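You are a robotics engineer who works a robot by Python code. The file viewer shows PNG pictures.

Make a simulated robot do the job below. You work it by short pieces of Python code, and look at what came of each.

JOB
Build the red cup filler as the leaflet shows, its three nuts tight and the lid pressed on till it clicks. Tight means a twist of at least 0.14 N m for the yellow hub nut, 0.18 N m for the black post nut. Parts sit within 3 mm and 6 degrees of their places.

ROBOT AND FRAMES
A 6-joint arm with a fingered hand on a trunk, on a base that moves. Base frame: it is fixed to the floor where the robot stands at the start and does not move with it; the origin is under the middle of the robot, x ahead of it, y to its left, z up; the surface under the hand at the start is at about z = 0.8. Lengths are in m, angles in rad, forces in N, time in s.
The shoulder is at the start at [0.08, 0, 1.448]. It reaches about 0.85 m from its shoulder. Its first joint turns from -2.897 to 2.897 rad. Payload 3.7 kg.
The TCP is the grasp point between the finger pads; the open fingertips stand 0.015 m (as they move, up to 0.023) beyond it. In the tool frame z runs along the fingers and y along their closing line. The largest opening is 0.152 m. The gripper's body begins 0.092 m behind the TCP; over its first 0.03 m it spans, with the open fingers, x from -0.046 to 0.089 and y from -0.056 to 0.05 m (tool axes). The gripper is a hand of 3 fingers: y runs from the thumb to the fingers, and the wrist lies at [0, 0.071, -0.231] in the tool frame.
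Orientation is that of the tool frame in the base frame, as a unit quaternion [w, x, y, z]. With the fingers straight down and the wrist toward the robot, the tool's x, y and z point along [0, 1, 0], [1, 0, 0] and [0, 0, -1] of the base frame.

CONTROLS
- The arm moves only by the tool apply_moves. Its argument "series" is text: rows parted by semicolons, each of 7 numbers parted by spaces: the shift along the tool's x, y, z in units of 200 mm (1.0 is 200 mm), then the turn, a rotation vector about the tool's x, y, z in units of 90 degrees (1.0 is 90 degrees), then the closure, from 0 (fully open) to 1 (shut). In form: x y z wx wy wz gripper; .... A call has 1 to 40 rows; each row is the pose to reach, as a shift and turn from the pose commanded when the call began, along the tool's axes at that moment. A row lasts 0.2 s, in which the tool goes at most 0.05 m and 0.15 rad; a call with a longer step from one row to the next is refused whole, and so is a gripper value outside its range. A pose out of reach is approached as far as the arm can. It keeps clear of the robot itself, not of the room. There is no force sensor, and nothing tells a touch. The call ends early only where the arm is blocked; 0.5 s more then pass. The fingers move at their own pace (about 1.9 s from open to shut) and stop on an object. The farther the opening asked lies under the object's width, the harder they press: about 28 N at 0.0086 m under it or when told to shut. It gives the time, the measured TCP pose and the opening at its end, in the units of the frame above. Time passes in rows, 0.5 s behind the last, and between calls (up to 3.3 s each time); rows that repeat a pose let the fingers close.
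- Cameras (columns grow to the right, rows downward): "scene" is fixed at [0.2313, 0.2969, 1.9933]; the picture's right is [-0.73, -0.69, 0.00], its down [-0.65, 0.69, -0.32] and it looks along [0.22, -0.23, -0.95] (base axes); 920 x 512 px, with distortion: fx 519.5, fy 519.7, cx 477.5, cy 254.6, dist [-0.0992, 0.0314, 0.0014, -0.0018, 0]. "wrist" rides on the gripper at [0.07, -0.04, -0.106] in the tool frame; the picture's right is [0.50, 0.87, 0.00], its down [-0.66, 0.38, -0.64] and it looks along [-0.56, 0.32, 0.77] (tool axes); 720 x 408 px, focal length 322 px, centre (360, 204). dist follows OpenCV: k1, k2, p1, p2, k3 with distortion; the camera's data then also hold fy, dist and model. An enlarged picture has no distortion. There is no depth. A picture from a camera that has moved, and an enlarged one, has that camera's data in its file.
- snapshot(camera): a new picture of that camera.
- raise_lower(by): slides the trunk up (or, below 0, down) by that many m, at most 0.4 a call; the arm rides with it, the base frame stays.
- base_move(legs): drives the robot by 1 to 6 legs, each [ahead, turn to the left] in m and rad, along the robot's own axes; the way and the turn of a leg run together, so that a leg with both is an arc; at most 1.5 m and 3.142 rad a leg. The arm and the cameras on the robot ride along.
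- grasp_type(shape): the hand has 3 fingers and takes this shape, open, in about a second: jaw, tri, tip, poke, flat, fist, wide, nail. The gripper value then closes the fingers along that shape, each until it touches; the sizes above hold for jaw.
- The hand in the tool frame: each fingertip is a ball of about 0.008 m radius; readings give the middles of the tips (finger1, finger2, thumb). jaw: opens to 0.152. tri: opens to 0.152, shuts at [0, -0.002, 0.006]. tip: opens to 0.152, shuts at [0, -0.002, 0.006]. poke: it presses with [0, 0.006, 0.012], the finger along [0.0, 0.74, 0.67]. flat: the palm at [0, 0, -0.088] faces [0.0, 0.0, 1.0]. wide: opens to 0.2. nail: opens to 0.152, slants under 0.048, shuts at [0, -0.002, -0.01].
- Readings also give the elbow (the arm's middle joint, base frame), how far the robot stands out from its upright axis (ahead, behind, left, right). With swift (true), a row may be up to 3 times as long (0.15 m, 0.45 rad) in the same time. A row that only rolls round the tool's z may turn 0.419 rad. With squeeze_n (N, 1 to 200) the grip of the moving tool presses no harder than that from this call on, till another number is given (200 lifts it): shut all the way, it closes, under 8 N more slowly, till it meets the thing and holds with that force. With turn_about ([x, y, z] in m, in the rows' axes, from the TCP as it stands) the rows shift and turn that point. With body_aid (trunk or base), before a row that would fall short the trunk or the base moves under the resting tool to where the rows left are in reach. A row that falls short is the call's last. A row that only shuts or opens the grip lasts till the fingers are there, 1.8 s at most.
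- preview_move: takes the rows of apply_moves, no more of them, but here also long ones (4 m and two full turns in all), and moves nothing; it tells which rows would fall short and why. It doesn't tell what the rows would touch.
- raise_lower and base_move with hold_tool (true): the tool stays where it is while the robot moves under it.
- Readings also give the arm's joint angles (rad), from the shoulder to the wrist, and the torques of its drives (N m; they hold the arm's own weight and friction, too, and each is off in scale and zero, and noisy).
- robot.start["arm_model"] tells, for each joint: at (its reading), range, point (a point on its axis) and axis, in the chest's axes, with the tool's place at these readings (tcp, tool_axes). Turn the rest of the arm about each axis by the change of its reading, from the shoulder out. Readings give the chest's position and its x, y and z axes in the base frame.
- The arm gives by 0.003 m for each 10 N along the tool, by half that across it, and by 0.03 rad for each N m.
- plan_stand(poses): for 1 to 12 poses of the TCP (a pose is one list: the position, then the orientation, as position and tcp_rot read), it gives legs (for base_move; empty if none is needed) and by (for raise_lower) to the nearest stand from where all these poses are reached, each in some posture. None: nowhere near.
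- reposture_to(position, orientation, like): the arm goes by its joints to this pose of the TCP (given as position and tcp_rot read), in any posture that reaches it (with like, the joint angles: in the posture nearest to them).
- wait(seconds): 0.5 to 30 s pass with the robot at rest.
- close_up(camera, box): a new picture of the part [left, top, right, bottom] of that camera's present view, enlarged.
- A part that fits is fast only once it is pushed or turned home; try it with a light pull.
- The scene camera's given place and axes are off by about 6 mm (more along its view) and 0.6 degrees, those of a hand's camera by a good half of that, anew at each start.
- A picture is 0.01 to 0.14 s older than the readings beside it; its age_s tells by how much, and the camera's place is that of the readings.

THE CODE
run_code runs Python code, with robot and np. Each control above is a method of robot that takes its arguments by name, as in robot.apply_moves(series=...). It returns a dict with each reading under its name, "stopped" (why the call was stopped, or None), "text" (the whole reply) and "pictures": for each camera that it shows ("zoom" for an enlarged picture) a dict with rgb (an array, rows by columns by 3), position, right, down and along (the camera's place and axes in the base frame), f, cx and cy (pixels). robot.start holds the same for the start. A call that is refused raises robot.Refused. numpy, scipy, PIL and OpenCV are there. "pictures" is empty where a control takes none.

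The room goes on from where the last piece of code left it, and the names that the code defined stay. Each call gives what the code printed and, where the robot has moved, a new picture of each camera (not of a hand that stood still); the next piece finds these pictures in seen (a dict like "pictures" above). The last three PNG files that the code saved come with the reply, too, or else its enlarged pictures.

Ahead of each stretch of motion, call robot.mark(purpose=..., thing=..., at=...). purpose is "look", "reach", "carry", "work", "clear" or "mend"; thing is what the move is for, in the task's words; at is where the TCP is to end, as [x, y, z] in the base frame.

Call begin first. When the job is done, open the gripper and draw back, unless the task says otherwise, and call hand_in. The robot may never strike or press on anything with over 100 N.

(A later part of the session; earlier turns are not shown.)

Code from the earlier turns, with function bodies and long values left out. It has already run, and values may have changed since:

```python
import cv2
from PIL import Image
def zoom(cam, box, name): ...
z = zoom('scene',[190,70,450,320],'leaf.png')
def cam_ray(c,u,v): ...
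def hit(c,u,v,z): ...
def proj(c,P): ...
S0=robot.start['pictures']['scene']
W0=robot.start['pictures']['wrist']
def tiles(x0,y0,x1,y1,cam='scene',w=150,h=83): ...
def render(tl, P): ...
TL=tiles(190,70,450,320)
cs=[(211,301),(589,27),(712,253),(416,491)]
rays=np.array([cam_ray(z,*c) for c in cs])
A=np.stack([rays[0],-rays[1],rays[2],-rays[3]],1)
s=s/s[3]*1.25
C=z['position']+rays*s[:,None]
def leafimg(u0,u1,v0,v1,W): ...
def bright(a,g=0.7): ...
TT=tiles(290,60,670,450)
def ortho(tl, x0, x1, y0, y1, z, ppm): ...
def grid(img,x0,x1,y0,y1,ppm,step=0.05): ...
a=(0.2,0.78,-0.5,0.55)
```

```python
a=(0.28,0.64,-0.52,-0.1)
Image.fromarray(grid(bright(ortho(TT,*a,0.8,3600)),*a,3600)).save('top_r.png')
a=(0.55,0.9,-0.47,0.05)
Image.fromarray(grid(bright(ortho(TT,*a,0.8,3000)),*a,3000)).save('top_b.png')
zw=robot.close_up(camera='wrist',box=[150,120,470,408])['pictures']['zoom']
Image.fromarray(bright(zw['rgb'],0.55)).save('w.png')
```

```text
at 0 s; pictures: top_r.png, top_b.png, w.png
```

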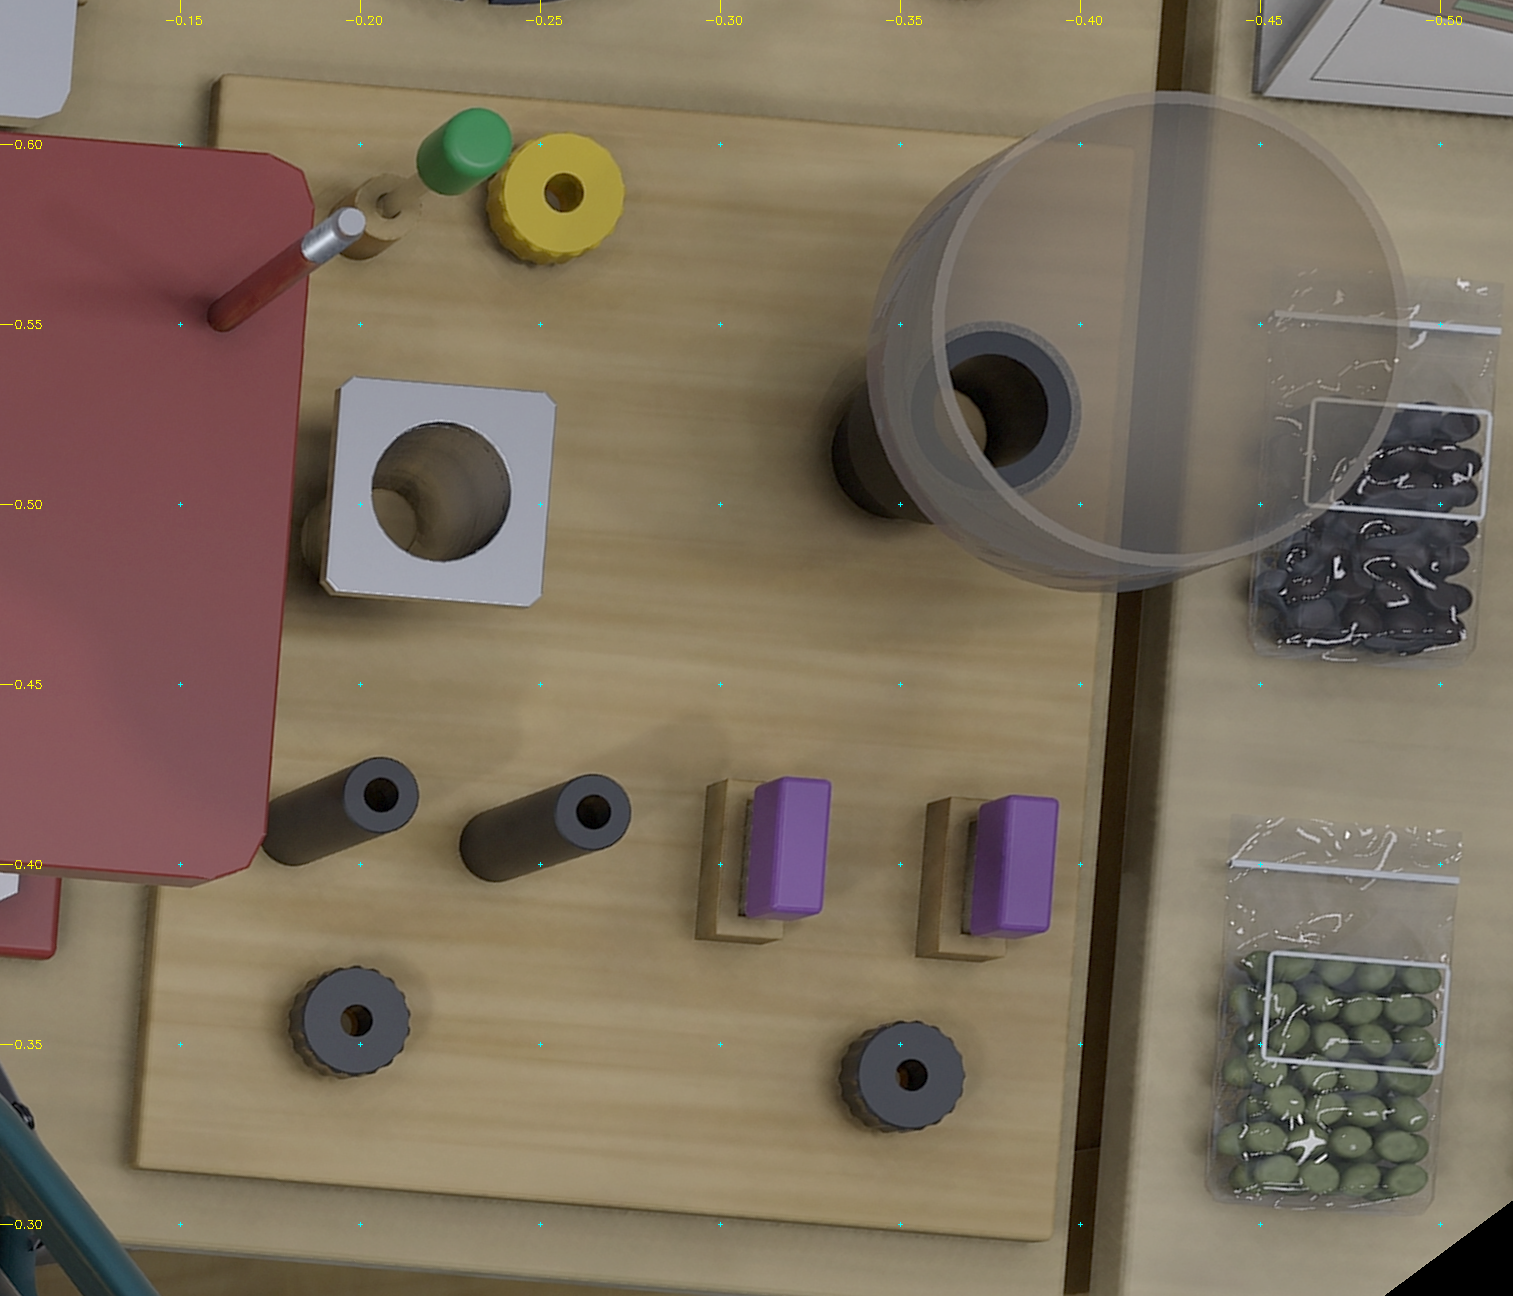

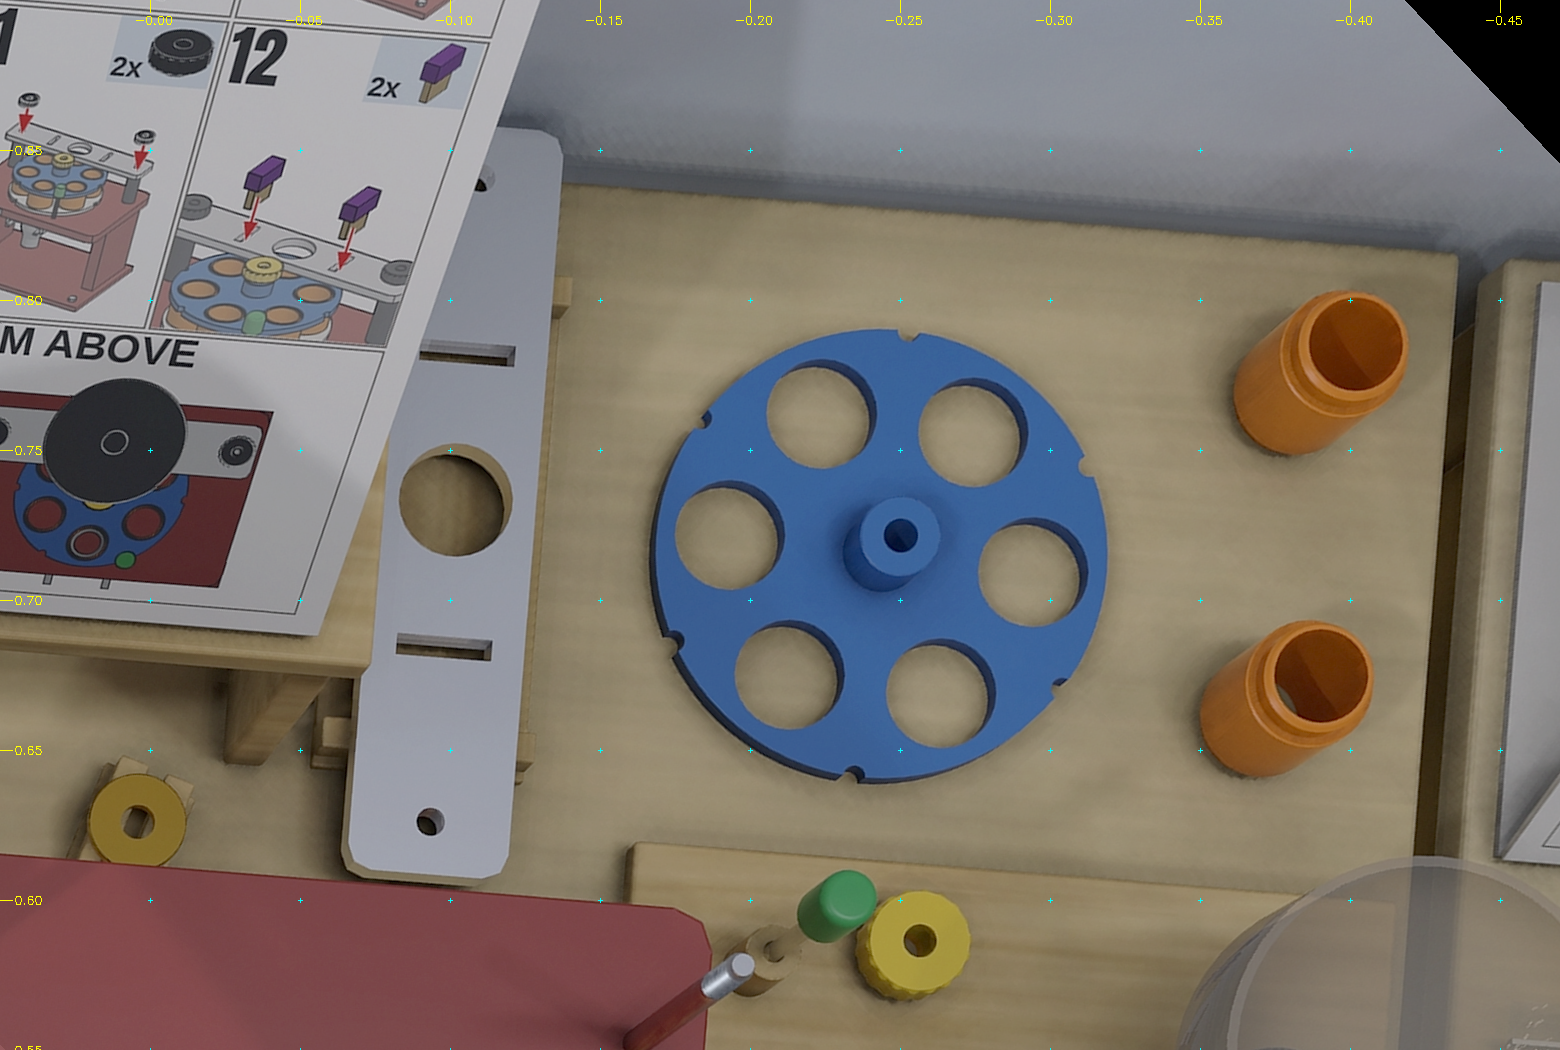

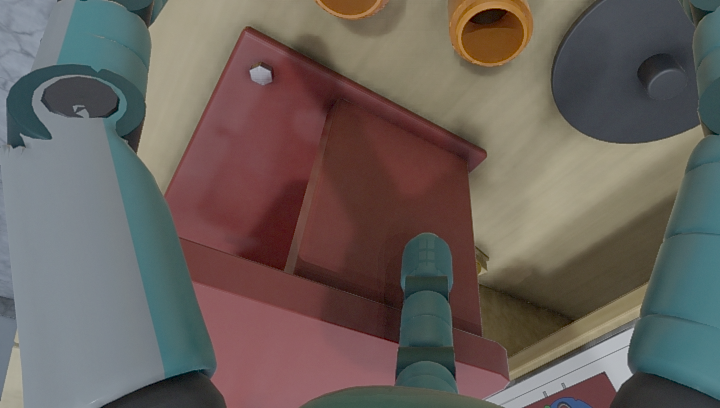

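```python
from scipy.spatial.transform import Rotation as Rot, Slerp
from scipy.optimize import least_squares
np.set_printoptions(precision=4,suppress=True,linewidth=160)
AM=robot.start['arm_model']
q0=np.array(AM['at']); RNG=np.array(AM['range']); PT=np.array(AM['point']); AX=np.array(AM['axis'])
IDX=[0,1,3,4,5,6]
def q2R(q): return Rot.from_quat([q[1],q[2],q[3],q[0]]).as_matrix()
def R2q(R):
    x,y,z,w=Rot.from_matrix(R).as_quat(); return [w,x,y,z]
def rod(a,t):
    a=a/np.linalg.norm(a); K=np.array([[0,-a[2],a[1]],[a[2],0,-a[0]],[-a[1],a[0],0]])
    return np.eye(3)+np.sin(t)*K+(1-np.cos(t))*K@K
def fk(q,chest=np.array([0,0,1.4484]),all=False):
    R=np.eye(3);t=np.zeros(3);pts=[];axs=[]
    for i in IDX:
        pts.append(R@PT[i]+t+chest); axs.append(R@AX[i])
        Ri=rod(AX[i],q[i]-q0[i]); ti=PT[i]-Ri@PT[i]
        t=R@ti+t; R=R@Ri
    p=R@np.array(AM['tcp'])+t+chest; Rt=R@np.array(AM['tool_axes']).T
    return (p,Rt,np.array(pts),np.array(axs)) if all else (p,Rt)
def ik(p,R,qi,chest=np.array([0,0,1.4484]),it=60):
    q=np.array(qi,float)
    for k in range(it):
        pp,RR,pts,axs=fk(q,chest,True)
        e=np.r_[p-pp,0.2*Rot.from_matrix(R@RR.T).as_rotvec()]
        if np.linalg.norm(e)<1e-5: break
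        J=np.r_[np.cross(axs,pp-pts).T,0.2*axs.T]
        dq=np.linalg.solve(J.T@J+1e-5*np.eye(6),J.T@e)
        dq*=min(1,0.4/np.abs(dq).max())
        q[IDX]+=dq
    return q,np.linalg.norm(e)
def margin(q): return min(min(q[i]-RNG[i,0],RNG[i,1]-q[i]) for i in IDX)
R0=np.array([[0,1,0],[1,0,0],[0,0,-1.]])
def Rz(d): return rod(np.array([0,0,1.]),np.radians(d))
def Ry(d): return rod(np.array([0,1.,0]),np.radians(d))
def Rx(d): return rod(np.array([1.,0,0]),np.radians(d))
def Rd(yaw): return Rz(yaw)@R0   # yaw = heading of tool y (thumb -> fingers)
print(fk(q0,all=True))
for p in ([0.48,-0.0,0.98],[0.48,-0.2,0.87],[0.72,-0.25,0.83],[0.42,0.35,0.83],[0.78,-0.38,0.83]):
    print(p)
    for sgn in (1,-1):
        q=q0.copy()
        for yaw in range(0,361,30):
            q,e=ik(np.array(p),Rd(sgn*yaw),q)
            print('  ',sgn*yaw,q[IDX].round(2),round(e,3),round(margin(q),2))
```

```text
(array([0.4832, 0.2174, 0.9231]), array([[ 0.    ,  1.    ,  0.    ],
       [ 1.    ,  0.    ,  0.0001],
       [ 0.0001,  0.    , -1.    ]]), array([[ 0.0799, -0.0001,  1.5467],
       [ 0.0799, -0.0001,  1.4485],
       [ 0.3267,  0.1131,  1.2386],
       [ 0.3952,  0.1446,  1.1881],
       [ 0.5539,  0.2174,  1.1537],
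       [ 0.5089,  0.2174,  1.1001]]), array([[ 0.    ,  0.0001, -1.    ],
       [ 0.417 , -0.9089, -0.0001],
       [ 0.417 , -0.9089, -0.0001],
       [ 0.8918,  0.4092, -0.1931],
       [ 0.3463, -0.8919, -0.2907],
       [-0.6428,  0.0001, -0.766 ]]))
[0.48, -0.0, 0.98]
   0 [-0.    0.55  1.28  0.   -2.53  0.  ] 0.0 -0.53
   30 [-0.08  0.53  1.33 -0.45 -2.45 -0.71] 0.0 -0.44
   60 [-0.14  0.45  1.45 -0.71 -2.25 -1.27] 0.0 -0.24
   90 [-0.18  0.36  1.62 -0.76 -1.98 -1.71] 0.0 0.02
   120 [-0.17  0.25  1.77 -0.65 -1.71 -2.13] 0.0 0.3
   150 [-0.1   0.17  1.89 -0.39 -1.47 -2.59] 0.0 0.41
   180 [-0.    0.14  1.93 -0.   -1.37 -3.14] 0.0 -0.14
   210 [ 0.1   0.17  1.89  0.39 -1.47 -3.69] 0.0 -0.69
   240 [ 0.17  0.25  1.77  0.65 -1.71 -4.16] 0.0 -1.15
   270 [ 0.17  0.36  1.62  0.76 -1.98 -4.57] 0.0 -1.57
   300 [ 0.14  0.45  1.45  0.71 -2.25 -5.02] 0.0 -2.01
   330 [ 0.08  0.53  1.33  0.45 -2.45 -5.57] 0.0 -2.57
   360 [-0.    0.55  1.28  0.   -2.53 -6.28] 0.0 -3.28
   0 [-0.    0.55  1.28  0.   -2.53  0.  ] 0.0 -0.53
   -30 [ 0.08  0.53  1.33  0.45 -2.45  0.71] 0.0 -0.44
   -60 [ 0.14  0.45  1.45  0.71 -2.25  1.27] 0.0 -0.24
   -90 [ 0.17  0.36  1.62  0.76 -1.98  1.71] 0.0 0.02
   -120 [ 0.17  0.25  1.77  0.65 -1.71  2.13] 0.0 0.3
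   -150 [ 0.1   0.17  1.89  0.39 -1.47  2.59] 0.0 0.41
   -180 [-0.    0.14  1.93 -0.   -1.37  3.14] 0.0 -0.14
   -210 [-0.1   0.17  1.89 -0.39 -1.47  3.69] 0.0 -0.69
   -240 [-0.17  0.25  1.77 -0.65 -1.71  4.16] 0.0 -1.15
   -270 [-0.18  0.36  1.62 -0.76 -1.98  4.57] 0.0 -1.57
   -300 [-0.14  0.45  1.45 -0.71 -2.25  5.02] 0.0 -2.01
   -330 [-0.08  0.53  1.33 -0.45 -2.45  5.57] 0.0 -2.57
   -360 [-0.    0.55  1.28  0.   -2.53  6.28] 0.0 -3.28
[0.48, -0.2, 0.87]
   0 [ 0.4   0.82  0.36 -0.26 -1.83 -0.38] 0.017 0.18
   30 [ 0.34  0.72  0.53 -0.52 -1.73 -0.82] 0.0 0.28
   60 [ 0.31  0.53  0.9  -0.68 -1.6  -1.32] 0.0 0.41
   90 [ 0.31  0.38  1.15 -0.68 -1.34 -1.79] 0.0 0.66
   120 [ 0.36  0.28  1.31 -0.48 -1.07 -2.34] 0.0 0.67
   150 [ 0.45  0.24  1.38 -0.06 -0.92 -3.05] 0.0 -0.05
   180 [ 0.55  0.26  1.34  0.4  -1.02 -3.8 ] 0.0 -0.8
   210 [ 0.61  0.36  1.2   0.65 -1.28 -4.38] 0.0 -1.38
   240 [ 0.62  0.49  0.97  0.69 -1.55 -4.86] 0.0 -1.86
   270 [ 0.59  0.67  0.64  0.57 -1.72 -5.34] 0.0 -2.34
   300 [ 0.54  0.85  0.27  0.32 -1.74 -5.82] 0.017 -2.82
   330 [ 0.47  0.86  0.27  0.03 -1.83 -6.24] 0.025 -3.23
   360 [ 0.4   0.85  0.29 -0.25 -1.79 -6.65] 0.016 -3.65
   0 [ 0.4   0.82  0.36 -0.26 -1.83 -0.38] 0.017 0.18
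   -30 [ 0.47  0.82  0.36  0.03 -1.88  0.05] 0.022 0.13
   -60 [ 0.54  0.85  0.27  0.32 -1.74  0.46] 0.017 0.23
   -90 [ 0.59  0.67  0.64  0.57 -1.72  0.94] 0.0 0.29
   -120 [ 0.62  0.49  0.97  0.69 -1.55  1.42] 0.0 0.46
   -150 [ 0.61  0.36  1.2   0.65 -1.28  1.91] 0.0 0.73
   -180 [ 0.55  0.26  1.34  0.4  -1.02  2.49] 0.0 0.52
   -210 [ 0.45  0.24  1.38 -0.06 -0.92  3.23] 0.0 -0.23
   -240 [ 0.36  0.28  1.31 -0.48 -1.07  3.95] 0.0 -0.94
   -270 [ 0.31  0.38  1.15 -0.68 -1.34  4.49] 0.0 -1.49
   -300 [ 0.31  0.53  0.9  -0.68 -1.6   4.97] 0.0 -1.96
   -330 [ 0.34  0.72  0.53 -0.52 -1.73  5.46] 0.0 -2.46
   -360 [ 0.4   0.79  0.42 -0.26 -1.86  5.9 ] 0.014 -2.89
[0.72, -0.25, 0.83]
   0 [ 0.33  0.84  0.58 -0.15 -2.03 -0.32] 0.232 -0.03
   30 [ 0.3   0.83  0.58 -0.35 -1.87 -0.78] 0.218 0.14
   60 [ 0.27  0.81  0.58 -0.5  -1.55 -1.27] 0.194 0.45
   90 [ 0.27  0.79  0.58 -0.49 -1.15 -1.8 ] 0.169 0.54
   120 [ 0.3   0.76  0.58 -0.28 -0.79 -2.43] 0.149 0.54
   150 [ 0.35  0.75  0.58 -0.05 -0.62 -3.  ] 0.122 0.0
   180 [ 0.41  0.75  0.58  0.13 -0.66 -3.5 ] 0.132 -0.5
   210 [ 0.46  0.77  0.58  0.39 -0.92 -4.12] 0.158 -1.12
   240 [ 0.48  0.8   0.58  0.52 -1.3  -4.68] 0.178 -1.68
   270 [ 0.47  0.82  0.58  0.46 -1.67 -5.18] 0.202 -2.18
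   300 [ 0.43  0.83  0.58  0.28 -1.94 -5.67] 0.222 -2.67
   330 [ 0.39  0.84  0.58  0.06 -2.06 -6.14] 0.233 -3.14
   360 [ 0.34  0.84  0.58 -0.15 -2.03 -6.59] 0.231 -3.59
   0 [ 0.33  0.84  0.58 -0.15 -2.03 -0.32] 0.232 -0.03
   -30 [ 0.39  0.84  0.58  0.06 -2.06  0.12] 0.234 -0.05
   -60 [ 0.43  0.83  0.58  0.27 -1.96  0.58] 0.225 0.05
   -90 [ 0.46  0.82  0.58  0.45 -1.7   1.06] 0.205 0.31
   -120 [ 0.48  0.8   0.58  0.52 -1.33  1.57] 0.179 0.54
   -150 [ 0.46  0.77  0.58  0.39 -0.93  2.15] 0.158 0.54
   -180 [ 0.41  0.75  0.58  0.13 -0.66  2.78] 0.132 0.22
   -210 [ 0.35  0.75  0.58 -0.05 -0.62  3.28] 0.122 -0.28
   -240 [ 0.3   0.76  0.58 -0.28 -0.78  3.85] 0.149 -0.85
   -270 [ 0.27  0.78  0.58 -0.49 -1.13  4.46] 0.169 -1.46
   -300 [ 0.27  0.81  0.58 -0.5  -1.52  4.97] 0.192 -1.97
   -330 [ 0.3   0.83  0.58 -0.36 -1.84  5.47] 0.215 -2.46
   -360 [ 0.34  0.84  0.58 -0.16 -2.02  5.95] 0.23 -2.94
[0.42, 0.35, 0.83]
   0 [-0.71  0.7   0.57  0.4  -1.8   0.68] 0.057 0.21
   30 [-0.77  0.71  0.57  0.14 -1.95  0.24] 0.069 0.06
   60 [-0.83  0.71  0.57 -0.13 -1.95 -0.21] 0.07 0.06
   90 [-0.89  0.7   0.57 -0.38 -1.81 -0.65] 0.058 0.19
   120 [-0.93  0.67  0.57 -0.59 -1.55 -1.06] 0.036 0.45
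   150 [-0.94  0.63  0.58 -0.72 -1.23 -1.42] 0.008 0.55
   180 [-0.91  0.53  0.75 -0.69 -0.93 -1.9 ] 0.0 0.71
   210 [-0.85  0.43  0.92 -0.32 -0.7  -2.64] 0.0 0.36
   240 [-0.76  0.42  0.93  0.29 -0.7  -3.59] 0.0 -0.59
   270 [-0.69  0.52  0.76  0.68 -0.91 -4.35] 0.0 -1.35
   300 [-0.66  0.93 -0.1   0.88 -0.94 -5.15] 0.006 -2.15
   330 [-0.67  0.96 -0.1   0.63 -1.24 -5.43] 0.035 -2.42
   360 [-0.71  0.99 -0.1   0.39 -1.46 -5.75] 0.057 -2.75
   0 [-0.71  0.7   0.57  0.4  -1.8   0.68] 0.057 0.21
   -30 [-0.67  0.67  0.57  0.6  -1.54  1.08] 0.034 0.47
   -60 [-0.66  0.93 -0.11  0.88 -0.93  1.12] 0.006 -0.15
   -90 [-0.69  0.97 -0.29  1.25 -0.55  1.2 ] 0.0 -0.33
   -120 [-0.76  1.02 -0.46  2.12 -0.22  0.79] 0.0 -0.49
   -150 [-0.85  1.02 -0.45  4.24 -0.23 -0.84] 0.0 -1.38
   -180 [-0.91  0.97 -0.28  5.07 -0.57 -1.2 ] 0.0 -2.2
   -210 [-0.94  0.76  0.28  5.5  -1.11 -1.29] 0.016 -2.64
   -240 [-0.93  0.8   0.28  5.68 -1.43 -0.96] 0.045 -2.82
   -270 [-0.89  0.83  0.28  5.91 -1.67 -0.59] 0.066 -3.04
   -300 [-0.83  0.84  0.28  6.16 -1.8  -0.19] 0.077 -3.3
   -330 [-0.77  0.84  0.28  6.42 -1.79  0.21] 0.077 -3.56
   -360 [-0.71  0.83  0.28  6.67 -1.66  0.61] 0.065 -3.81
[0.78, -0.38, 0.83]
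   0 [ 0.46  1.2  -0.15 -0.18 -1.48 -0.35] 0.293 -0.19
   30 [ 0.43  1.2  -0.15 -0.36 -1.31 -0.73] 0.281 -0.19
   60 [ 0.41  1.18 -0.15 -0.5  -1.02 -1.19] 0.267 -0.19
   90 [ 0.41  1.16 -0.15 -0.48 -0.63 -1.77] 0.255 -0.19
   120 [ 0.44  1.14 -0.15 -0.25 -0.3  -2.46] 0.23 -0.19
   150 [ 0.49  1.13 -0.15 -0.01 -0.17 -3.1 ] 0.201 -0.19
   180 [ 0.55  1.13 -0.15  0.22 -0.26 -3.74] 0.225 -0.74
   210 [ 0.58  1.15 -0.15  0.45 -0.56 -4.41] 0.254 -1.41
   240 [ 0.59  1.17 -0.15  0.5  -0.94 -4.97] 0.266 -1.97
   270 [ 0.57  1.19 -0.15  0.39 -1.25 -5.44] 0.278 -2.44
   300 [ 0.54  1.2  -0.15  0.21 -1.44 -5.87] 0.288 -2.86
   330 [ 0.5   1.21 -0.15  0.01 -1.51 -6.24] 0.294 -3.24
   360 [ 0.46  1.21 -0.15 -0.17 -1.47 -6.61] 0.291 -3.61
   0 [ 0.46  1.2  -0.15 -0.18 -1.48 -0.35] 0.293 -0.19
   -30 [ 0.5   1.21 -0.15  0.   -1.51 -0.  ] 0.294 -0.19
   -60 [ 0.54  1.21 -0.15  0.19 -1.46  0.37] 0.29 -0.19
   -90 [ 0.57  1.19 -0.15  0.38 -1.28  0.77] 0.279 -0.19
   -120 [ 0.59  1.18 -0.15  0.51 -0.98  1.25] 0.265 -0.19
   -150 [ 0.58  1.15 -0.15  0.46 -0.59  1.83] 0.254 -0.19
   -180 [ 0.55  1.13 -0.15  0.22 -0.27  2.53] 0.226 -0.19
   -210 [ 0.49  1.13 -0.15 -0.01 -0.17  3.17] 0.201 -0.19
   -240 [ 0.44  1.14 -0.15 -0.25 -0.28  3.81] 0.229 -0.81
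   -270 [ 0.41  1.15 -0.15 -0.47 -0.6   4.47] 0.256 -1.47
   -300 [ 0.4   1.18 -0.15 -0.5  -0.97  5.02] 0.267 -2.02
   -330 [ 0.42  1.19 -0.15 -0.37 -1.27  5.49] 0.279 -2.49
   -360 [ 0.46  1.21 -0.15 -0.19 -1.45  5.91] 0.289 -2.9
at 0 s; pictures: none, as the robot has not moved
```

```python
import time
def tri(obs):
    A=np.zeros((3,3));b=np.zeros(3)
    for c,u,v in obs:
        d=cam_ray(c,u,v);M=np.eye(3)-np.outer(d,d);A+=M;b+=M@c['position']
    P=np.linalg.solve(A,b)
    res=[np.linalg.norm(np.cross(P-c['position'],cam_ray(c,u,v))) for c,u,v in obs]
    return P,np.array(res)
def sc_pt(x,y,z0=0.8):
    return (S0,*proj(S0,[x,y,z0]))
def top_pt(col,row): return sc_pt(0.78-row/1700,0.55-col/1700)
print('plate FL',tri([top_pt(702,657),(zw,247,27)]))
print('deck BL',tri([top_pt(790,277),(zw,508,385)]))
print('cup1',tri([top_pt(535,683),(W0,218,5)]))
print('cup4',tri([top_pt(342,248),(W0,712,52)]))
for P in [(zw,247,27),(zw,486,155),(zw,261,73),(zw,333,98),(zw,466,160)]:
    print(hit(*P,0.808))
WT0=tiles(0,0,720,408,'wrist',240,136)
print(len(WT0))
a=(0.3,0.72,-0.02,0.42)
Image.fromarray(grid(bright(ortho(TT,*a,0.8,3000)),*a,3000)).save('top_l.png')
Image.fromarray(grid(bright(ortho(WT0,*a,0.8,3000)),*a,3000)).save('top_lw.png')
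```

```text
plate FL (array([0.4053, 0.1312, 0.7931]), array([0.0117, 0.0117]))
deck BL (array([0.5742, 0.1152, 0.949 ]), array([0.0062, 0.0062]))
cup1 (array([0.3825, 0.228 , 0.811 ]), array([0.0096, 0.0096]))
cup4 (array([0.6179, 0.3421, 0.8531]), array([0.0047, 0.0047]))
[0.4173 0.1354 0.808 ]
[0.5828 0.1202 0.808 ]
[0.4326 0.11   0.808 ]
[0.4755 0.1138 0.808 ]
[0.5738 0.1095 0.808 ]
16
at 0 s; pictures: top_l.png, top_lw.png
```

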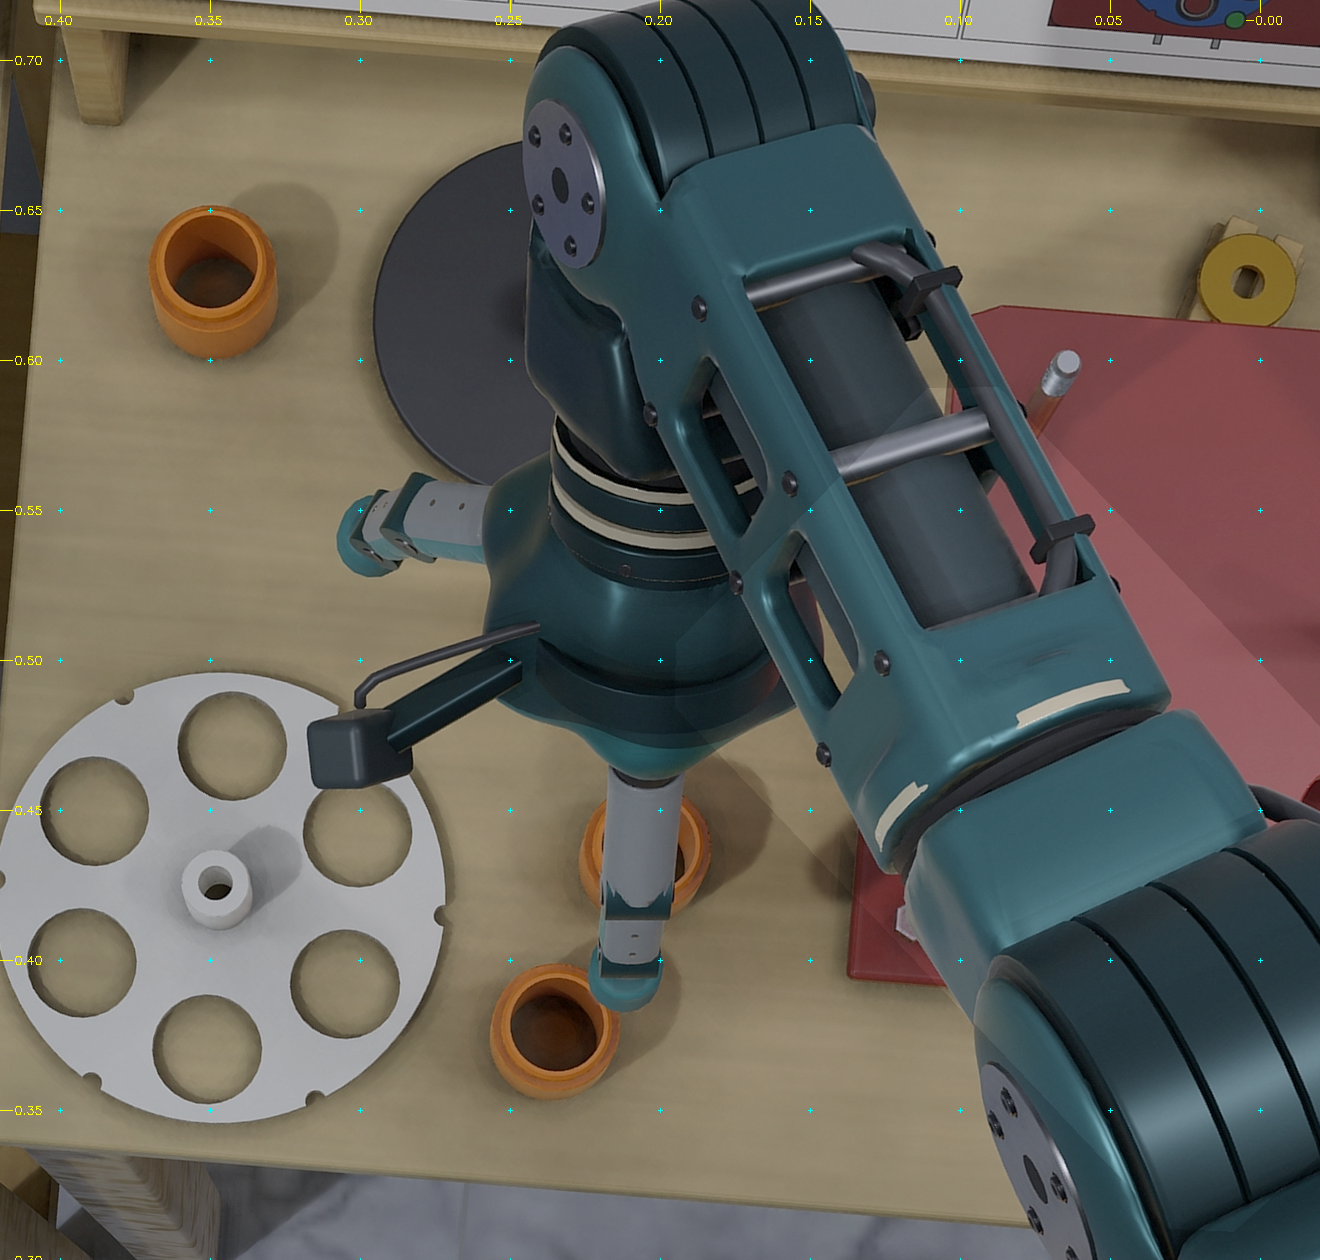

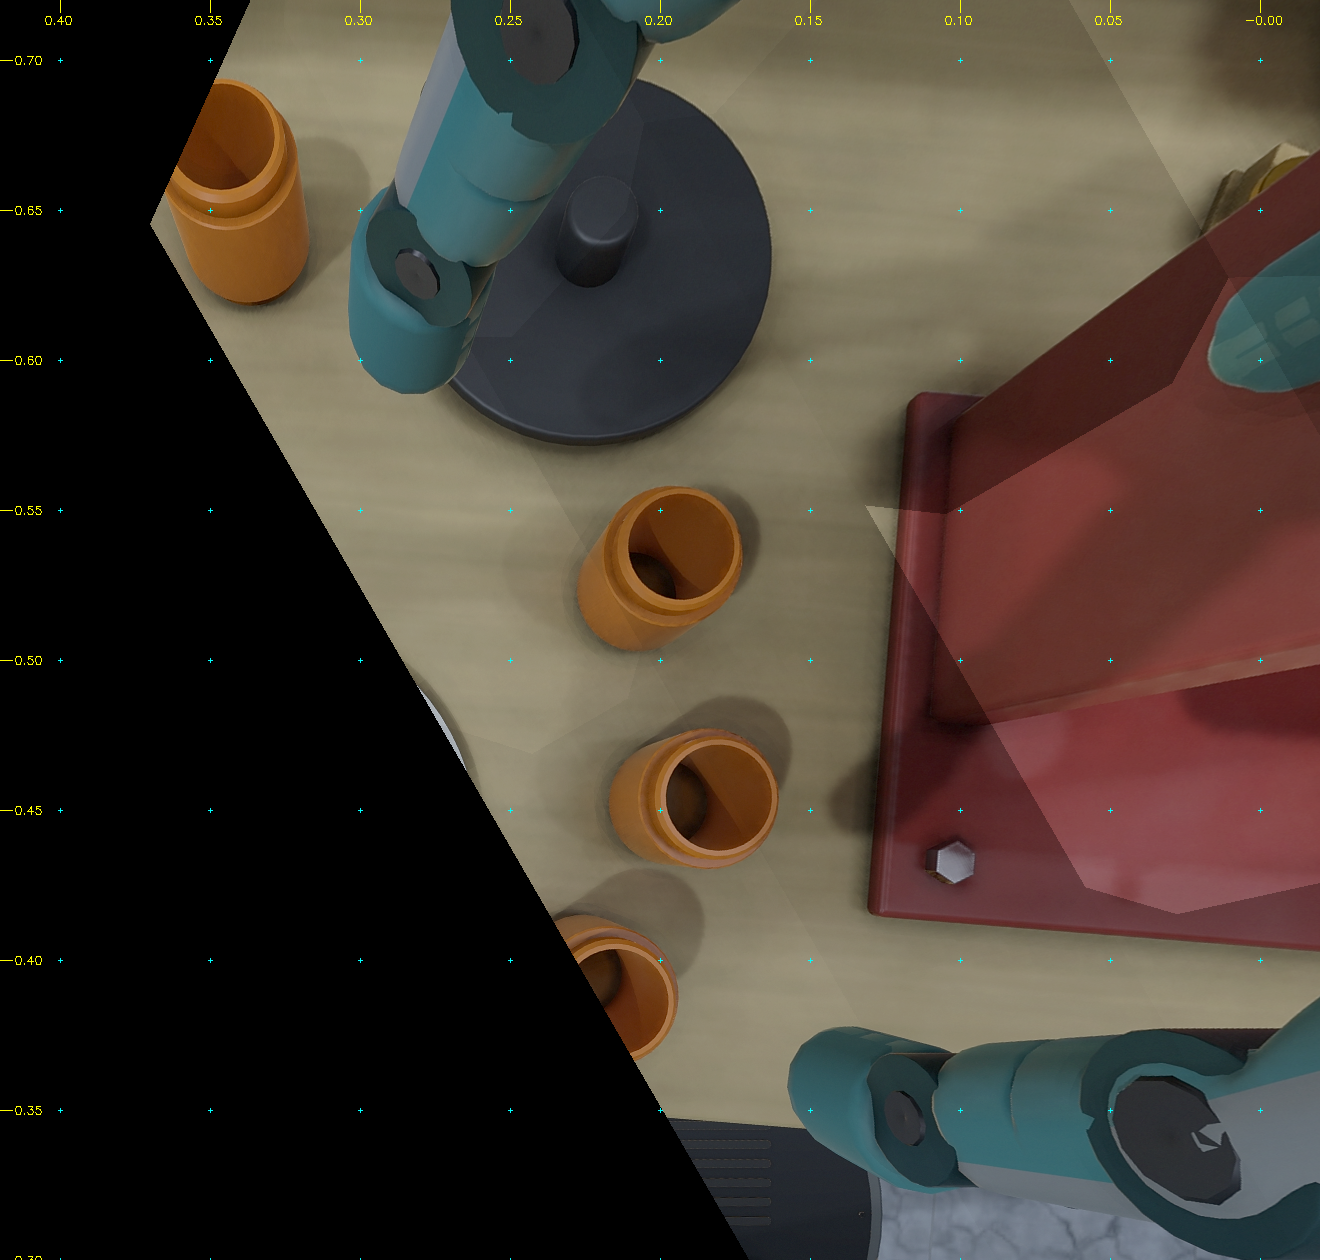

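```python
ST=dict(p=np.array([0.4830,0.2177,0.9228]),R=R0.copy(),g=0.0,last=robot.start)
LOG=[]
def gw(w): return float(np.clip(1-w/0.152,0,1))     # closure for an opening
def pose_of(r): return np.array(r['position']), q2R(r['tcp_rot'])
def rows_text(poses):
    out=[]
    for p,R,g in poses:
        d=ST['R'].T@(p-ST['p'])/0.2
        w=Rot.from_matrix(ST['R'].T@R).as_rotvec()/(np.pi/2)
        out.append(' '.join('%.6f'%v for v in (*d,*w,g)))
    return '; '.join(out)
def plan(wps,v=0.2,w=0.65,acc=0.5,blend=0.03,vend=None,start=None):
    """wps: (p,R,g[,speed]); None keeps. Rounded corners, smooth speed. Returns poses, one per row."""
    p,R,g=start if start else (ST['p'],ST['R'],ST['g'])
    P=[np.array(p,float)];Rs=[R];G=[g];V=[]
    for x in wps:
        P.append(P[-1] if x[0] is None else np.array(x[0],float)); Rs.append(Rs[-1] if x[1] is None else x[1])
        G.append(G[-1] if x[2] is None else x[2]); V.append(x[3] if len(x)>3 else v)
    pts=[];qs=[];gs=[];vs=[];seg=[]
    L=[max(np.linalg.norm(P[i+1]-P[i]),Rot.from_matrix(Rs[i].T@Rs[i+1]).magnitude()*v/w,1e-4) for i in range(len(V))]
    S=np.r_[0,np.cumsum(L)]
    def lin(s):
        i=min(np.searchsorted(S,s,side='right')-1,len(L)-1);t=(s-S[i])/L[i]
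        return P[i]+t*(P[i+1]-P[i]), Rs[i]@Rot.from_rotvec(t*Rot.from_matrix(Rs[i].T@Rs[i+1]).as_rotvec()).as_matrix(), G[i]+t*(G[i+1]-G[i]), V[i]
    def at(s):
        p,R,g,vv=lin(s)
        for i in range(1,len(L)):
            b=min(blend,L[i-1]*0.45,L[i]*0.45)
            if abs(s-S[i])<b:
                t=(s-S[i]+b)/(2*b);a=lin(S[i]-b)[0];c=lin(S[i]+b)[0]
                p=(1-t)**2*a+2*t*(1-t)*P[i]+t*t*c
        return p,R,g,vv
    ss=np.linspace(0,S[-1],400);ds=ss[1]
    vm=np.array([lin(s)[3] for s in ss]); vm[0]=min(vm[0],0.02); vm[-1]=min(vm[-1],vend or 0.015)
    for i in range(1,400): vm[i]=min(vm[i],np.sqrt(vm[i-1]**2+2*acc*ds))
    for i in range(398,-1,-1): vm[i]=min(vm[i],np.sqrt(vm[i+1]**2+2*acc*0.6*ds))
    T=np.r_[0,np.cumsum(2*ds/(vm[1:]+vm[:-1]))]
    n=max(1,int(np.ceil(T[-1]/0.2-1e-6)))
    return [at(np.interp(T[-1]*k/n,T,ss))[:3] for k in range(1,n+1)]
def chest_now():
    r=ST['last']; return np.array(r['chest position']),np.array(r['chest axes']).T
def ikcheck(poses,dz=0,dxy=(0,0),q=None,verbose=True):
    c,Rc=chest_now(); c=c+np.array([*dxy,dz]); q=np.array(ST['last']['joint angles'] if q is None else q,float); out=[];worst=0
    for p,R,g in poses:
        q,e=ik(Rc.T@(p-c),Rc.T@R,q,chest=np.zeros(3)); out.append(q.copy()); worst=max(worst,e)
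    out=np.array(out)
    if verbose: print('rows',len(poses),'ik err %.4f'%worst,'margin %.2f'%min(margin(x) for x in out),'end q',out[-1][IDX].round(2),'max dq %.2f'%(np.abs(np.diff(out,axis=0)).max() if len(out)>1 else 0))
    return out,worst
def report(r):
    p,R=pose_of(r)
    print('t %.1f'%r['clock'],'pos',p,'err mm',((p-ST['p'])*1000).round(1),'rot err deg',np.degrees(Rot.from_matrix(R@ST['R'].T).as_rotvec()).round(2),'w',r['width'],'stopped',r['stopped'])
def run(poses,quiet=False,**kw):
    for i in range(0,len(poses),40):
        ch=poses[i:i+40]
        # keep each call's total turn under 170 degrees
        r=robot.apply_moves(series=rows_text(ch),**kw)
        ST['p'],ST['R'],ST['g']=np.array(ch[-1][0]),ch[-1][1],ch[-1][2]; ST['last']=r
        LOG.append((ST['p'].copy(),ST['R'].copy(),{k:v for k,v in r.items() if k!='pictures'}))
        if not quiet: report(r)
        if r['stopped']:
            print(r['text']); break
    return r
def preview(poses):
    r=robot.preview_move(series=rows_text(poses[:40])); print(r['text'])
YF=-4.0
def Rt(tilt,yaw=60,head=YF): return Rz(head)@Ry(-tilt)@Rd(yaw)
pl=plan([([0.37,0.205,0.935],Rt(10,30),0.4),([0.305,0.015,0.90],Rt(27),gw(0.036))],blend=0.06)
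ikcheck(pl);preview(pl)
pl2=plan([([0.36,-0.2,0.96],None,None),([0.48,-0.2,0.875],None,None)],start=pl[-1])
ikcheck(pl+pl2)
```

```text
rows 12 ik err 0.0000 margin -0.40 end q [-0.48 -0.36  2.08 -0.57 -1.94 -0.5 ] max dq 0.26
would fall short: row 1, 2, 3, 4, 5, 6, 7, 8, 9, 10, 11, 12 (row 1: joint 5 at its end (1 is at the shoulder); short by 0.009 m and 0.035 rad; another posture of the arm reaches the last pose; with body_aid the robot looks for a place from which the rows are in reach)
fingertips at the last pose, as now bent (base frame): [[0.275, 0.09, 0.876], [0.383, 0.009, 0.933], [0.266, -0.055, 0.876]]
rows 24 ik err 0.0000 margin -0.40 end q [ 0.38  0.18  1.45 -0.55 -1.38 -1.18] max dq 0.26
at 0 s; pictures: scene, wrist
```

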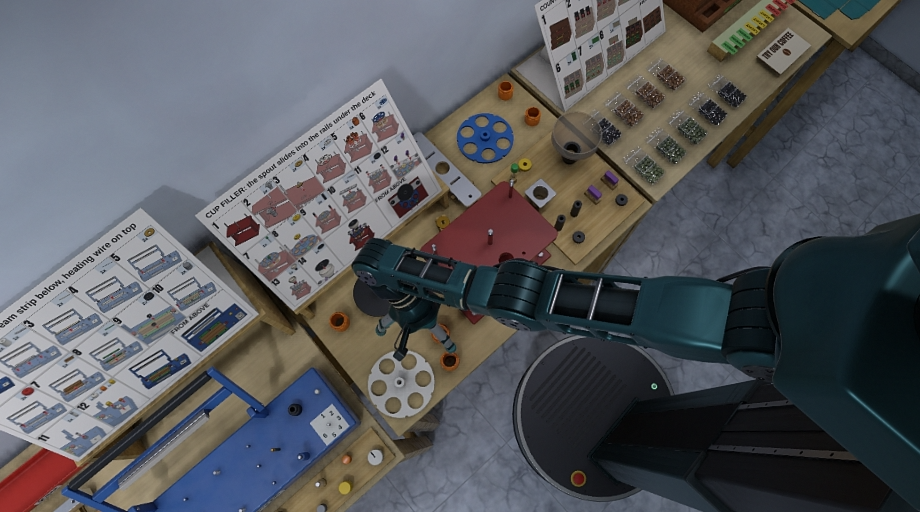

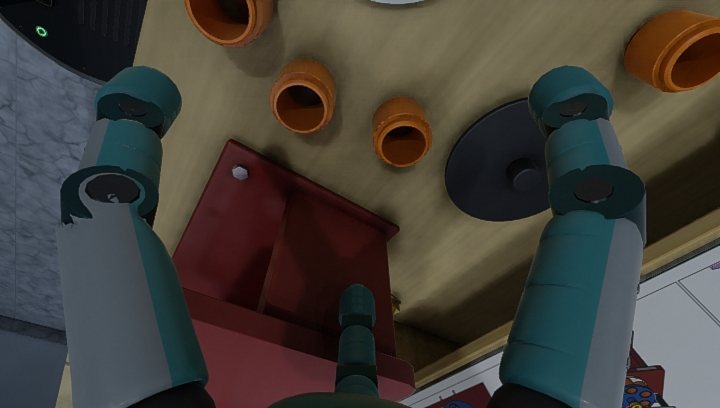

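```python
OB={}
def box(name,c,h,yaw=YF,pitch=0): OB[name]=('b',np.array(c,float),np.array(h,float),Rz(yaw)@Ry(pitch))
def cyl(name,xy,r,z0,z1): OB[name]=('c',np.array([xy[0],xy[1],(z0+z1)/2]),np.array([r,(z1-z0)/2]),None)
def sdf(o,P):
    k,c,h,R=o; d=P-c
    if k=='b': q=np.abs(d@R)-h
    else: q=np.stack([np.hypot(d[:,0],d[:,1]),np.abs(d[:,2])],1)-h
    return np.linalg.norm(np.maximum(q,0),axis=1)+np.minimum(q.max(1),0)
FC=np.array([0.490,0.005]); YF=-4.5
def F(a,b,z): return np.r_[FC+(Rz(YF)@np.array([a,b,0]))[:2],z]   # frame coords: a ahead, b left
box('table',[0.59,0,0.78],[0.26,0.42,0.02],YF)
box('deck',F(0,0,0.94),[0.087,0.125,0.009],YF)
box('wallL',F(0.03,0.1,0.87),[0.052,0.01,0.07],YF); box('wallR',F(0.03,-0.1,0.87),[0.052,0.01,0.07],YF)
box('rails',F(-0.05,0,0.925),[0.048,0.032,0.007],YF)
cyl('postL',F(0.05,0.105,0),0.004,0.95,1.04); cyl('postR',F(0.05,-0.105,0),0.004,0.95,1.04); cyl('postC',F(0,0,0),0.005,0.95,1.025)
for i,xy in enumerate([(0.396,0.233),(0.452,0.197),(0.523,0.208),(0.638,0.337),(0.685,-0.372),(0.79,-0.383)]): cyl('cup%d'%i,xy,0.021,0.8,0.84)
cyl('hopper',(0.535,-0.35),0.06,0.87,0.95);cyl('sp1',(0.43,-0.182),0.01,0.81,0.88);cyl('sp2',(0.425,-0.237),0.01,0.81,0.88)
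cyl('pin',(0.595,-0.2),0.009,0.81,0.90)
box('leaflet',[0.79,0.175,0.985],[0.003,0.225,0.162],YF,30)
FD=np.array([[0.866,0.5,0],[-0.866,0.5,0],[0,-1,0]])
def hand_pts(g):
    r=0.084-0.076*g; pts=[];rad=[];nm=[]
    for k,d in enumerate(FD):
        ch=[(r,0.006),(r+0.004,-0.015),(max(r*0.6+0.026,0.04),-0.045),(0.038,-0.092)]
        for i in range(3):
            for t in np.linspace(0,1,4,endpoint=False):
                a=np.array(ch[i])*(1-t)+np.array(ch[i+1])*t
                pts.append(d*a[0]+[0,0,a[1]]);rad.append([0.0085,0.0095,0.012][i]);nm.append('f%d.%d'%(k,i))
    for a in np.radians(np.arange(0,360,30)):
        pts.append([0.03*np.cos(a),0.03*np.sin(a),-0.108]);rad.append(0.02);nm.append('palm')
    for p_,r_,n_ in (([0,0,-0.13],0.042,'palm'),([0,0.026,-0.177],0.042,'flange'),([0,0.071,-0.231],0.058,'wrist'),([0.074,-0.043,-0.113],0.017,'cam'),([0.05,-0.03,-0.12],0.012,'cam')):
        pts.append(p_);rad.append(r_);nm.append(n_)
    return np.array(pts),np.array(rad),nm
def clearance(poses,skip=(),qs=None,top=4,dz=0,dxy=(0,0)):
    best={}
    c,Rc=chest_now(); c=c+np.array([*dxy,dz])
    for i,(p,R,g) in enumerate(poses):
        pts,rad,nm=hand_pts(g); P=pts@R.T+p
        if qs is not None:
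            _,_,J,_=fk(qs[i],np.zeros(3),True); J=J@Rc.T+c
            ex=np.array([J[2]+(J[4]-J[2])*t for t in np.linspace(0,1,6)]); P=np.r_[P,ex]; rad=np.r_[rad,[0.055]*6]; nm=nm+['forearm']*6
        for n,o in OB.items():
            if n in skip: continue
            d=sdf(o,P)-rad; j=d.argmin()
            if n not in best or d[j]<best[n][0]: best[n]=(d[j],nm[j],i)
    print('clear:',', '.join('%s %.0fmm(%s,row %d)'%(n,v[0]*1000,v[1],v[2]) for n,v in sorted(best.items(),key=lambda x:x[1][0])[:top]))
def check(poses,skip=(),top=4,**kw):
    qs,e=ikcheck(poses,**kw); clearance(poses,skip,qs,top,kw.get('dz',0),kw.get('dxy',(0,0))); return qs
def jway(qa,qb,n,ga,gb):
    c,Rc=chest_now(); out=[]
    for t in np.linspace(0,1,n+1)[1:]:
        p,R=fk(qa+(qb-qa)*t,np.zeros(3)); out.append((Rc@p+c,Rc@R,ga+(gb-ga)*t))
    return out
goal=(np.array([0.315,0.018,0.905]),Rt(27,60,YF),gw(0.036))
qg,_=ik(goal[0],goal[1],[-0.48,-0.36,0,2.08,-0.57,-1.94,-0.5])
for x in jway(q0,qg,8,0,goal[2]): print(x[0],x[1][:,2],x[1][:,1])
check(jway(q0,qg,16,0,goal[2]))
for a in [((0.45,0.23,0.945),Rt(15,15,20)),((0.45,0.23,0.945),Rt(20,15,20)),((0.45,0.24,0.95),Rt(22,20,25))]:
  for b in [((0.35,0.18,0.92),Rt(27,55,15)),((0.35,0.18,0.92),Rt(27,70,10))]:
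    pl=plan([(a[0],a[1],0.25),(b[0],b[1],0.6),goal],blend=0.05); check(pl)
```

```text
[0.4773 0.1998 0.8932] [ 0.0883  0.0038 -0.9961] [0.9888 0.1206 0.0881]
[0.4658 0.1799 0.8708] [ 0.1671  0.0083 -0.9859] [0.9565 0.2412 0.1641]
[0.4492 0.1578 0.8561] [ 0.236   0.0118 -0.9717] [0.9059 0.3592 0.2244]
[0.4283 0.1334 0.8495] [ 0.2953  0.0128 -0.9553] [0.8404 0.4722 0.2661]
[0.4036 0.107  0.8511] [ 0.3457  0.0099 -0.9383] [0.7639 0.5777 0.2876]
[0.376  0.0787 0.8609] [ 0.388   0.0016 -0.9216] [0.6809 0.6734 0.2879]
[0.3462 0.0488 0.8789] [ 0.4234 -0.0133 -0.9059] [0.5956 0.7575 0.2672]
[0.3151 0.0177 0.905 ] [ 0.4526 -0.0357 -0.891 ] [0.5121 0.8284 0.2269]
rows 16 ik err 0.0000 margin -0.00 end q [-0.47 -0.33  2.08 -0.58 -1.96 -0.52] max dq 0.09
clear: deck -19mm(f1.2,row 6), wallL -16mm(f1.1,row 6), cup1 -3mm(f0.0,row 7), rails 0mm(f1.2,row 12)
rows 17 ik err 0.0000 margin -0.25 end q [-0.47 -0.33  2.08 -0.58 -1.96 -0.52] max dq 0.16
clear: deck 8mm(f1.1,row 0), wallL 23mm(f1.1,row 0), postL 32mm(f1.1,row 0), rails 38mm(f1.0,row 14)
rows 18 ik err 0.0000 margin -0.25 end q [-0.47 -0.33  2.08 -0.58 -1.96 -0.52] max dq 0.17
clear: deck 8mm(f1.1,row 0), wallL 23mm(f1.1,row 0), postL 33mm(f1.1,row 0), rails 37mm(f1.0,row 15)
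rows 17 ik err 0.0000 margin -0.21 end q [-0.47 -0.33  2.08 -0.58 -1.96 -0.52] max dq 0.19
clear: deck 8mm(f1.1,row 0), wallL 23mm(f1.1,row 0), postL 32mm(f1.1,row 0), rails 37mm(f1.0,row 14)
rows 19 ik err 0.0000 margin -0.21 end q [-0.47 -0.33  2.08 -0.58 -1.96 -0.52] max dq 0.18
clear: deck 8mm(f1.1,row 0), wallL 23mm(f1.1,row 0), postL 32mm(f1.1,row 0), rails 38mm(f1.0,row 16)
rows 17 ik err 0.0000 margin -0.20 end q [-0.47 -0.33  2.08 -0.58 -1.96 -0.52] max dq 0.17
clear: deck 8mm(f1.1,row 0), wallL 23mm(f1.1,row 0), postL 32mm(f1.1,row 0), rails 37mm(f1.0,row 14)
rows 19 ik err 0.0000 margin -0.20 end q [-0.47 -0.33  2.08 -0.58 -1.96 -0.52] max dq 0.16
clear: deck 8mm(f1.1,row 0), wallL 23mm(f1.1,row 0), postL 32mm(f1.1,row 0), rails 38mm(f1.0,row 16)
at 0 s; pictures: none, as the robot has not moved
```

```python
def minclear(p,R,g,skip=()):
    pts,rad,nm=HP.setdefault(round(g,2),hand_pts(round(g,2))) if round(g,2) not in HP else HP[round(g,2)]
    P=pts@R.T+p
    return np.array([(sdf(o,P)-rad).min() for n,o in OB.items() if n not in skip])
HP={}
def jopt(qa,qb,ga,gb,want=0.025,skip=(),n=14,lim=0.06):
    c,Rc=chest_now(); ts=np.linspace(0,1,n+1)
    B=np.stack([3*ts*(1-ts)**2,3*ts**2*(1-ts)],1)
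    def Q(x,ts=ts):
        B=np.stack([3*ts*(1-ts)**2,3*ts**2*(1-ts)],1)
        q=qa+(qb-qa)*ts[:,None]; q[:,IDX]+=B@x.reshape(2,6); return q
    pa,Ra=fk(qa,np.zeros(3));pb,Rb=fk(qb,np.zeros(3))
    ca=minclear(Rc@pa+c,Rc@Ra,ga,skip);cb=minclear(Rc@pb+c,Rc@Rb,gb,skip)
    def res(x):
        q=Q(x);r=[];ps=[];Rs=[]
        for t,qq in zip(ts,q):
            p,R=fk(qq,np.zeros(3));p=Rc@p+c;R=Rc@R;ps.append(p);Rs.append(R[:,1:].ravel())
            w=np.minimum(want,np.minimum(ca+0.12*t,cb+0.12*(1-t)))
            r.append(20*np.maximum(0,w-minclear(p,R,ga+(gb-ga)*t,skip)))
            l=min(lim,margin(qa)+t,margin(qb)+1-t)
            r.append([5*max(0,l-margin(qq))])
        r.append(np.diff(ps,axis=0).ravel()*2); r.append(np.diff(Rs,axis=0).ravel()*0.4); r.append(0.02*x)
        return np.concatenate(r)
    s=least_squares(res,np.zeros(12),max_nfev=40,diff_step=1e-3,x_scale=0.3) if False else least_squares(res,np.full(12,0.01),max_nfev=40)
    tt=np.linspace(0,1,41); out=[]
    for t,qq in zip(tt,Q(s.x,tt)):
        p,R=fk(qq,np.zeros(3)); out.append((Rc@p+c,Rc@R,ga+(gb-ga)*t))
    return out
def jplan(goal,qg=None,**kw):
    c,Rc=chest_now(); qa,_=ik(Rc.T@(ST['p']-c),Rc.T@ST['R'],ST['last']['joint angles'],np.zeros(3))
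    qb,e=ik(Rc.T@(goal[0]-c),Rc.T@goal[1],qa if qg is None else qg,np.zeros(3)); assert e<1e-3
    return jopt(qa,qb,ST['g'],goal[2],**kw)[1:-1]+[goal]
t=time.time(); wp=jplan(goal,qg); print(time.time()-t)
pl=plan(wp,blend=0.0); qs=check(pl)
for x,q in zip(pl,qs): print(x[0],x[1][:,2],q[IDX].round(2))
print(robot.preview_move(series=rows_text(pl))['text'])
```

```text
5.07732367515564
rows 14 ik err 0.0000 margin 0.02 end q [-0.47 -0.33  2.08 -0.58 -1.96 -0.52] max dq 0.25
clear: deck 16mm(f1.1,row 0), cup0 25mm(f2.0,row 3), cup1 25mm(f1.0,row 4), table 30mm(f2.0,row 4)
[0.4805 0.2289 0.9167] [ 0.0363  0.0117 -0.9993] [-0.45  0.77  0.63  0.31 -1.99  0.5 ]
[0.4691 0.2537 0.9023] [ 0.1269  0.043  -0.991 ] [-0.52  0.66  0.81  0.33 -1.95  0.55]
[0.4434 0.2724 0.8858] [ 0.2407  0.0825 -0.9671] [-0.59  0.49  1.06  0.32 -1.89  0.61]
[0.4127 0.2667 0.8739] [ 0.3433  0.1076 -0.9331] [-0.65  0.32  1.31  0.26 -1.86  0.61]
[0.3886 0.2418 0.8682] [ 0.4228  0.1128 -0.8992] [-0.69  0.16  1.5   0.17 -1.85  0.56]
[0.3723 0.2098 0.8674] [ 0.4795  0.1055 -0.8712] [-0.69  0.04  1.64  0.07 -1.85  0.47]
[0.361  0.1765 0.8696] [ 0.5173  0.0915 -0.8509] [-0.69 -0.05  1.74 -0.04 -1.87  0.36]
[0.3521 0.1439 0.8738] [ 0.5389  0.0737 -0.8391] [-0.67 -0.13  1.83 -0.14 -1.88  0.23]
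[0.3441 0.1126 0.8792] [ 0.5455  0.0528 -0.8365] [-0.64 -0.19  1.9  -0.25 -1.9   0.09]
[0.3362 0.0831 0.8856] [ 0.5374  0.0291 -0.8428] [-0.6  -0.24  1.95 -0.35 -1.92 -0.07]
[0.3281 0.0557 0.8927] [ 0.5148  0.0035 -0.8573] [-0.56 -0.29  2.01 -0.44 -1.94 -0.24]
[0.3213 0.0353 0.8988] [ 0.4865 -0.0173 -0.8735] [-0.51 -0.31  2.04 -0.52 -1.95 -0.38]
[0.3169 0.0231 0.9031] [ 0.4635 -0.0302 -0.8856] [-0.49 -0.32  2.07 -0.56 -1.96 -0.48]
[0.315 0.018 0.905] [ 0.4526 -0.0356 -0.891 ] [-0.47 -0.33  2.08 -0.58 -1.96 -0.52]
every row is in reach
fingertips at the last pose, as now bent (base frame): [[0.286, 0.093, 0.881], [0.393, 0.012, 0.938], [0.275, -0.052, 0.881]]
at 0 s; pictures: scene, wrist
```

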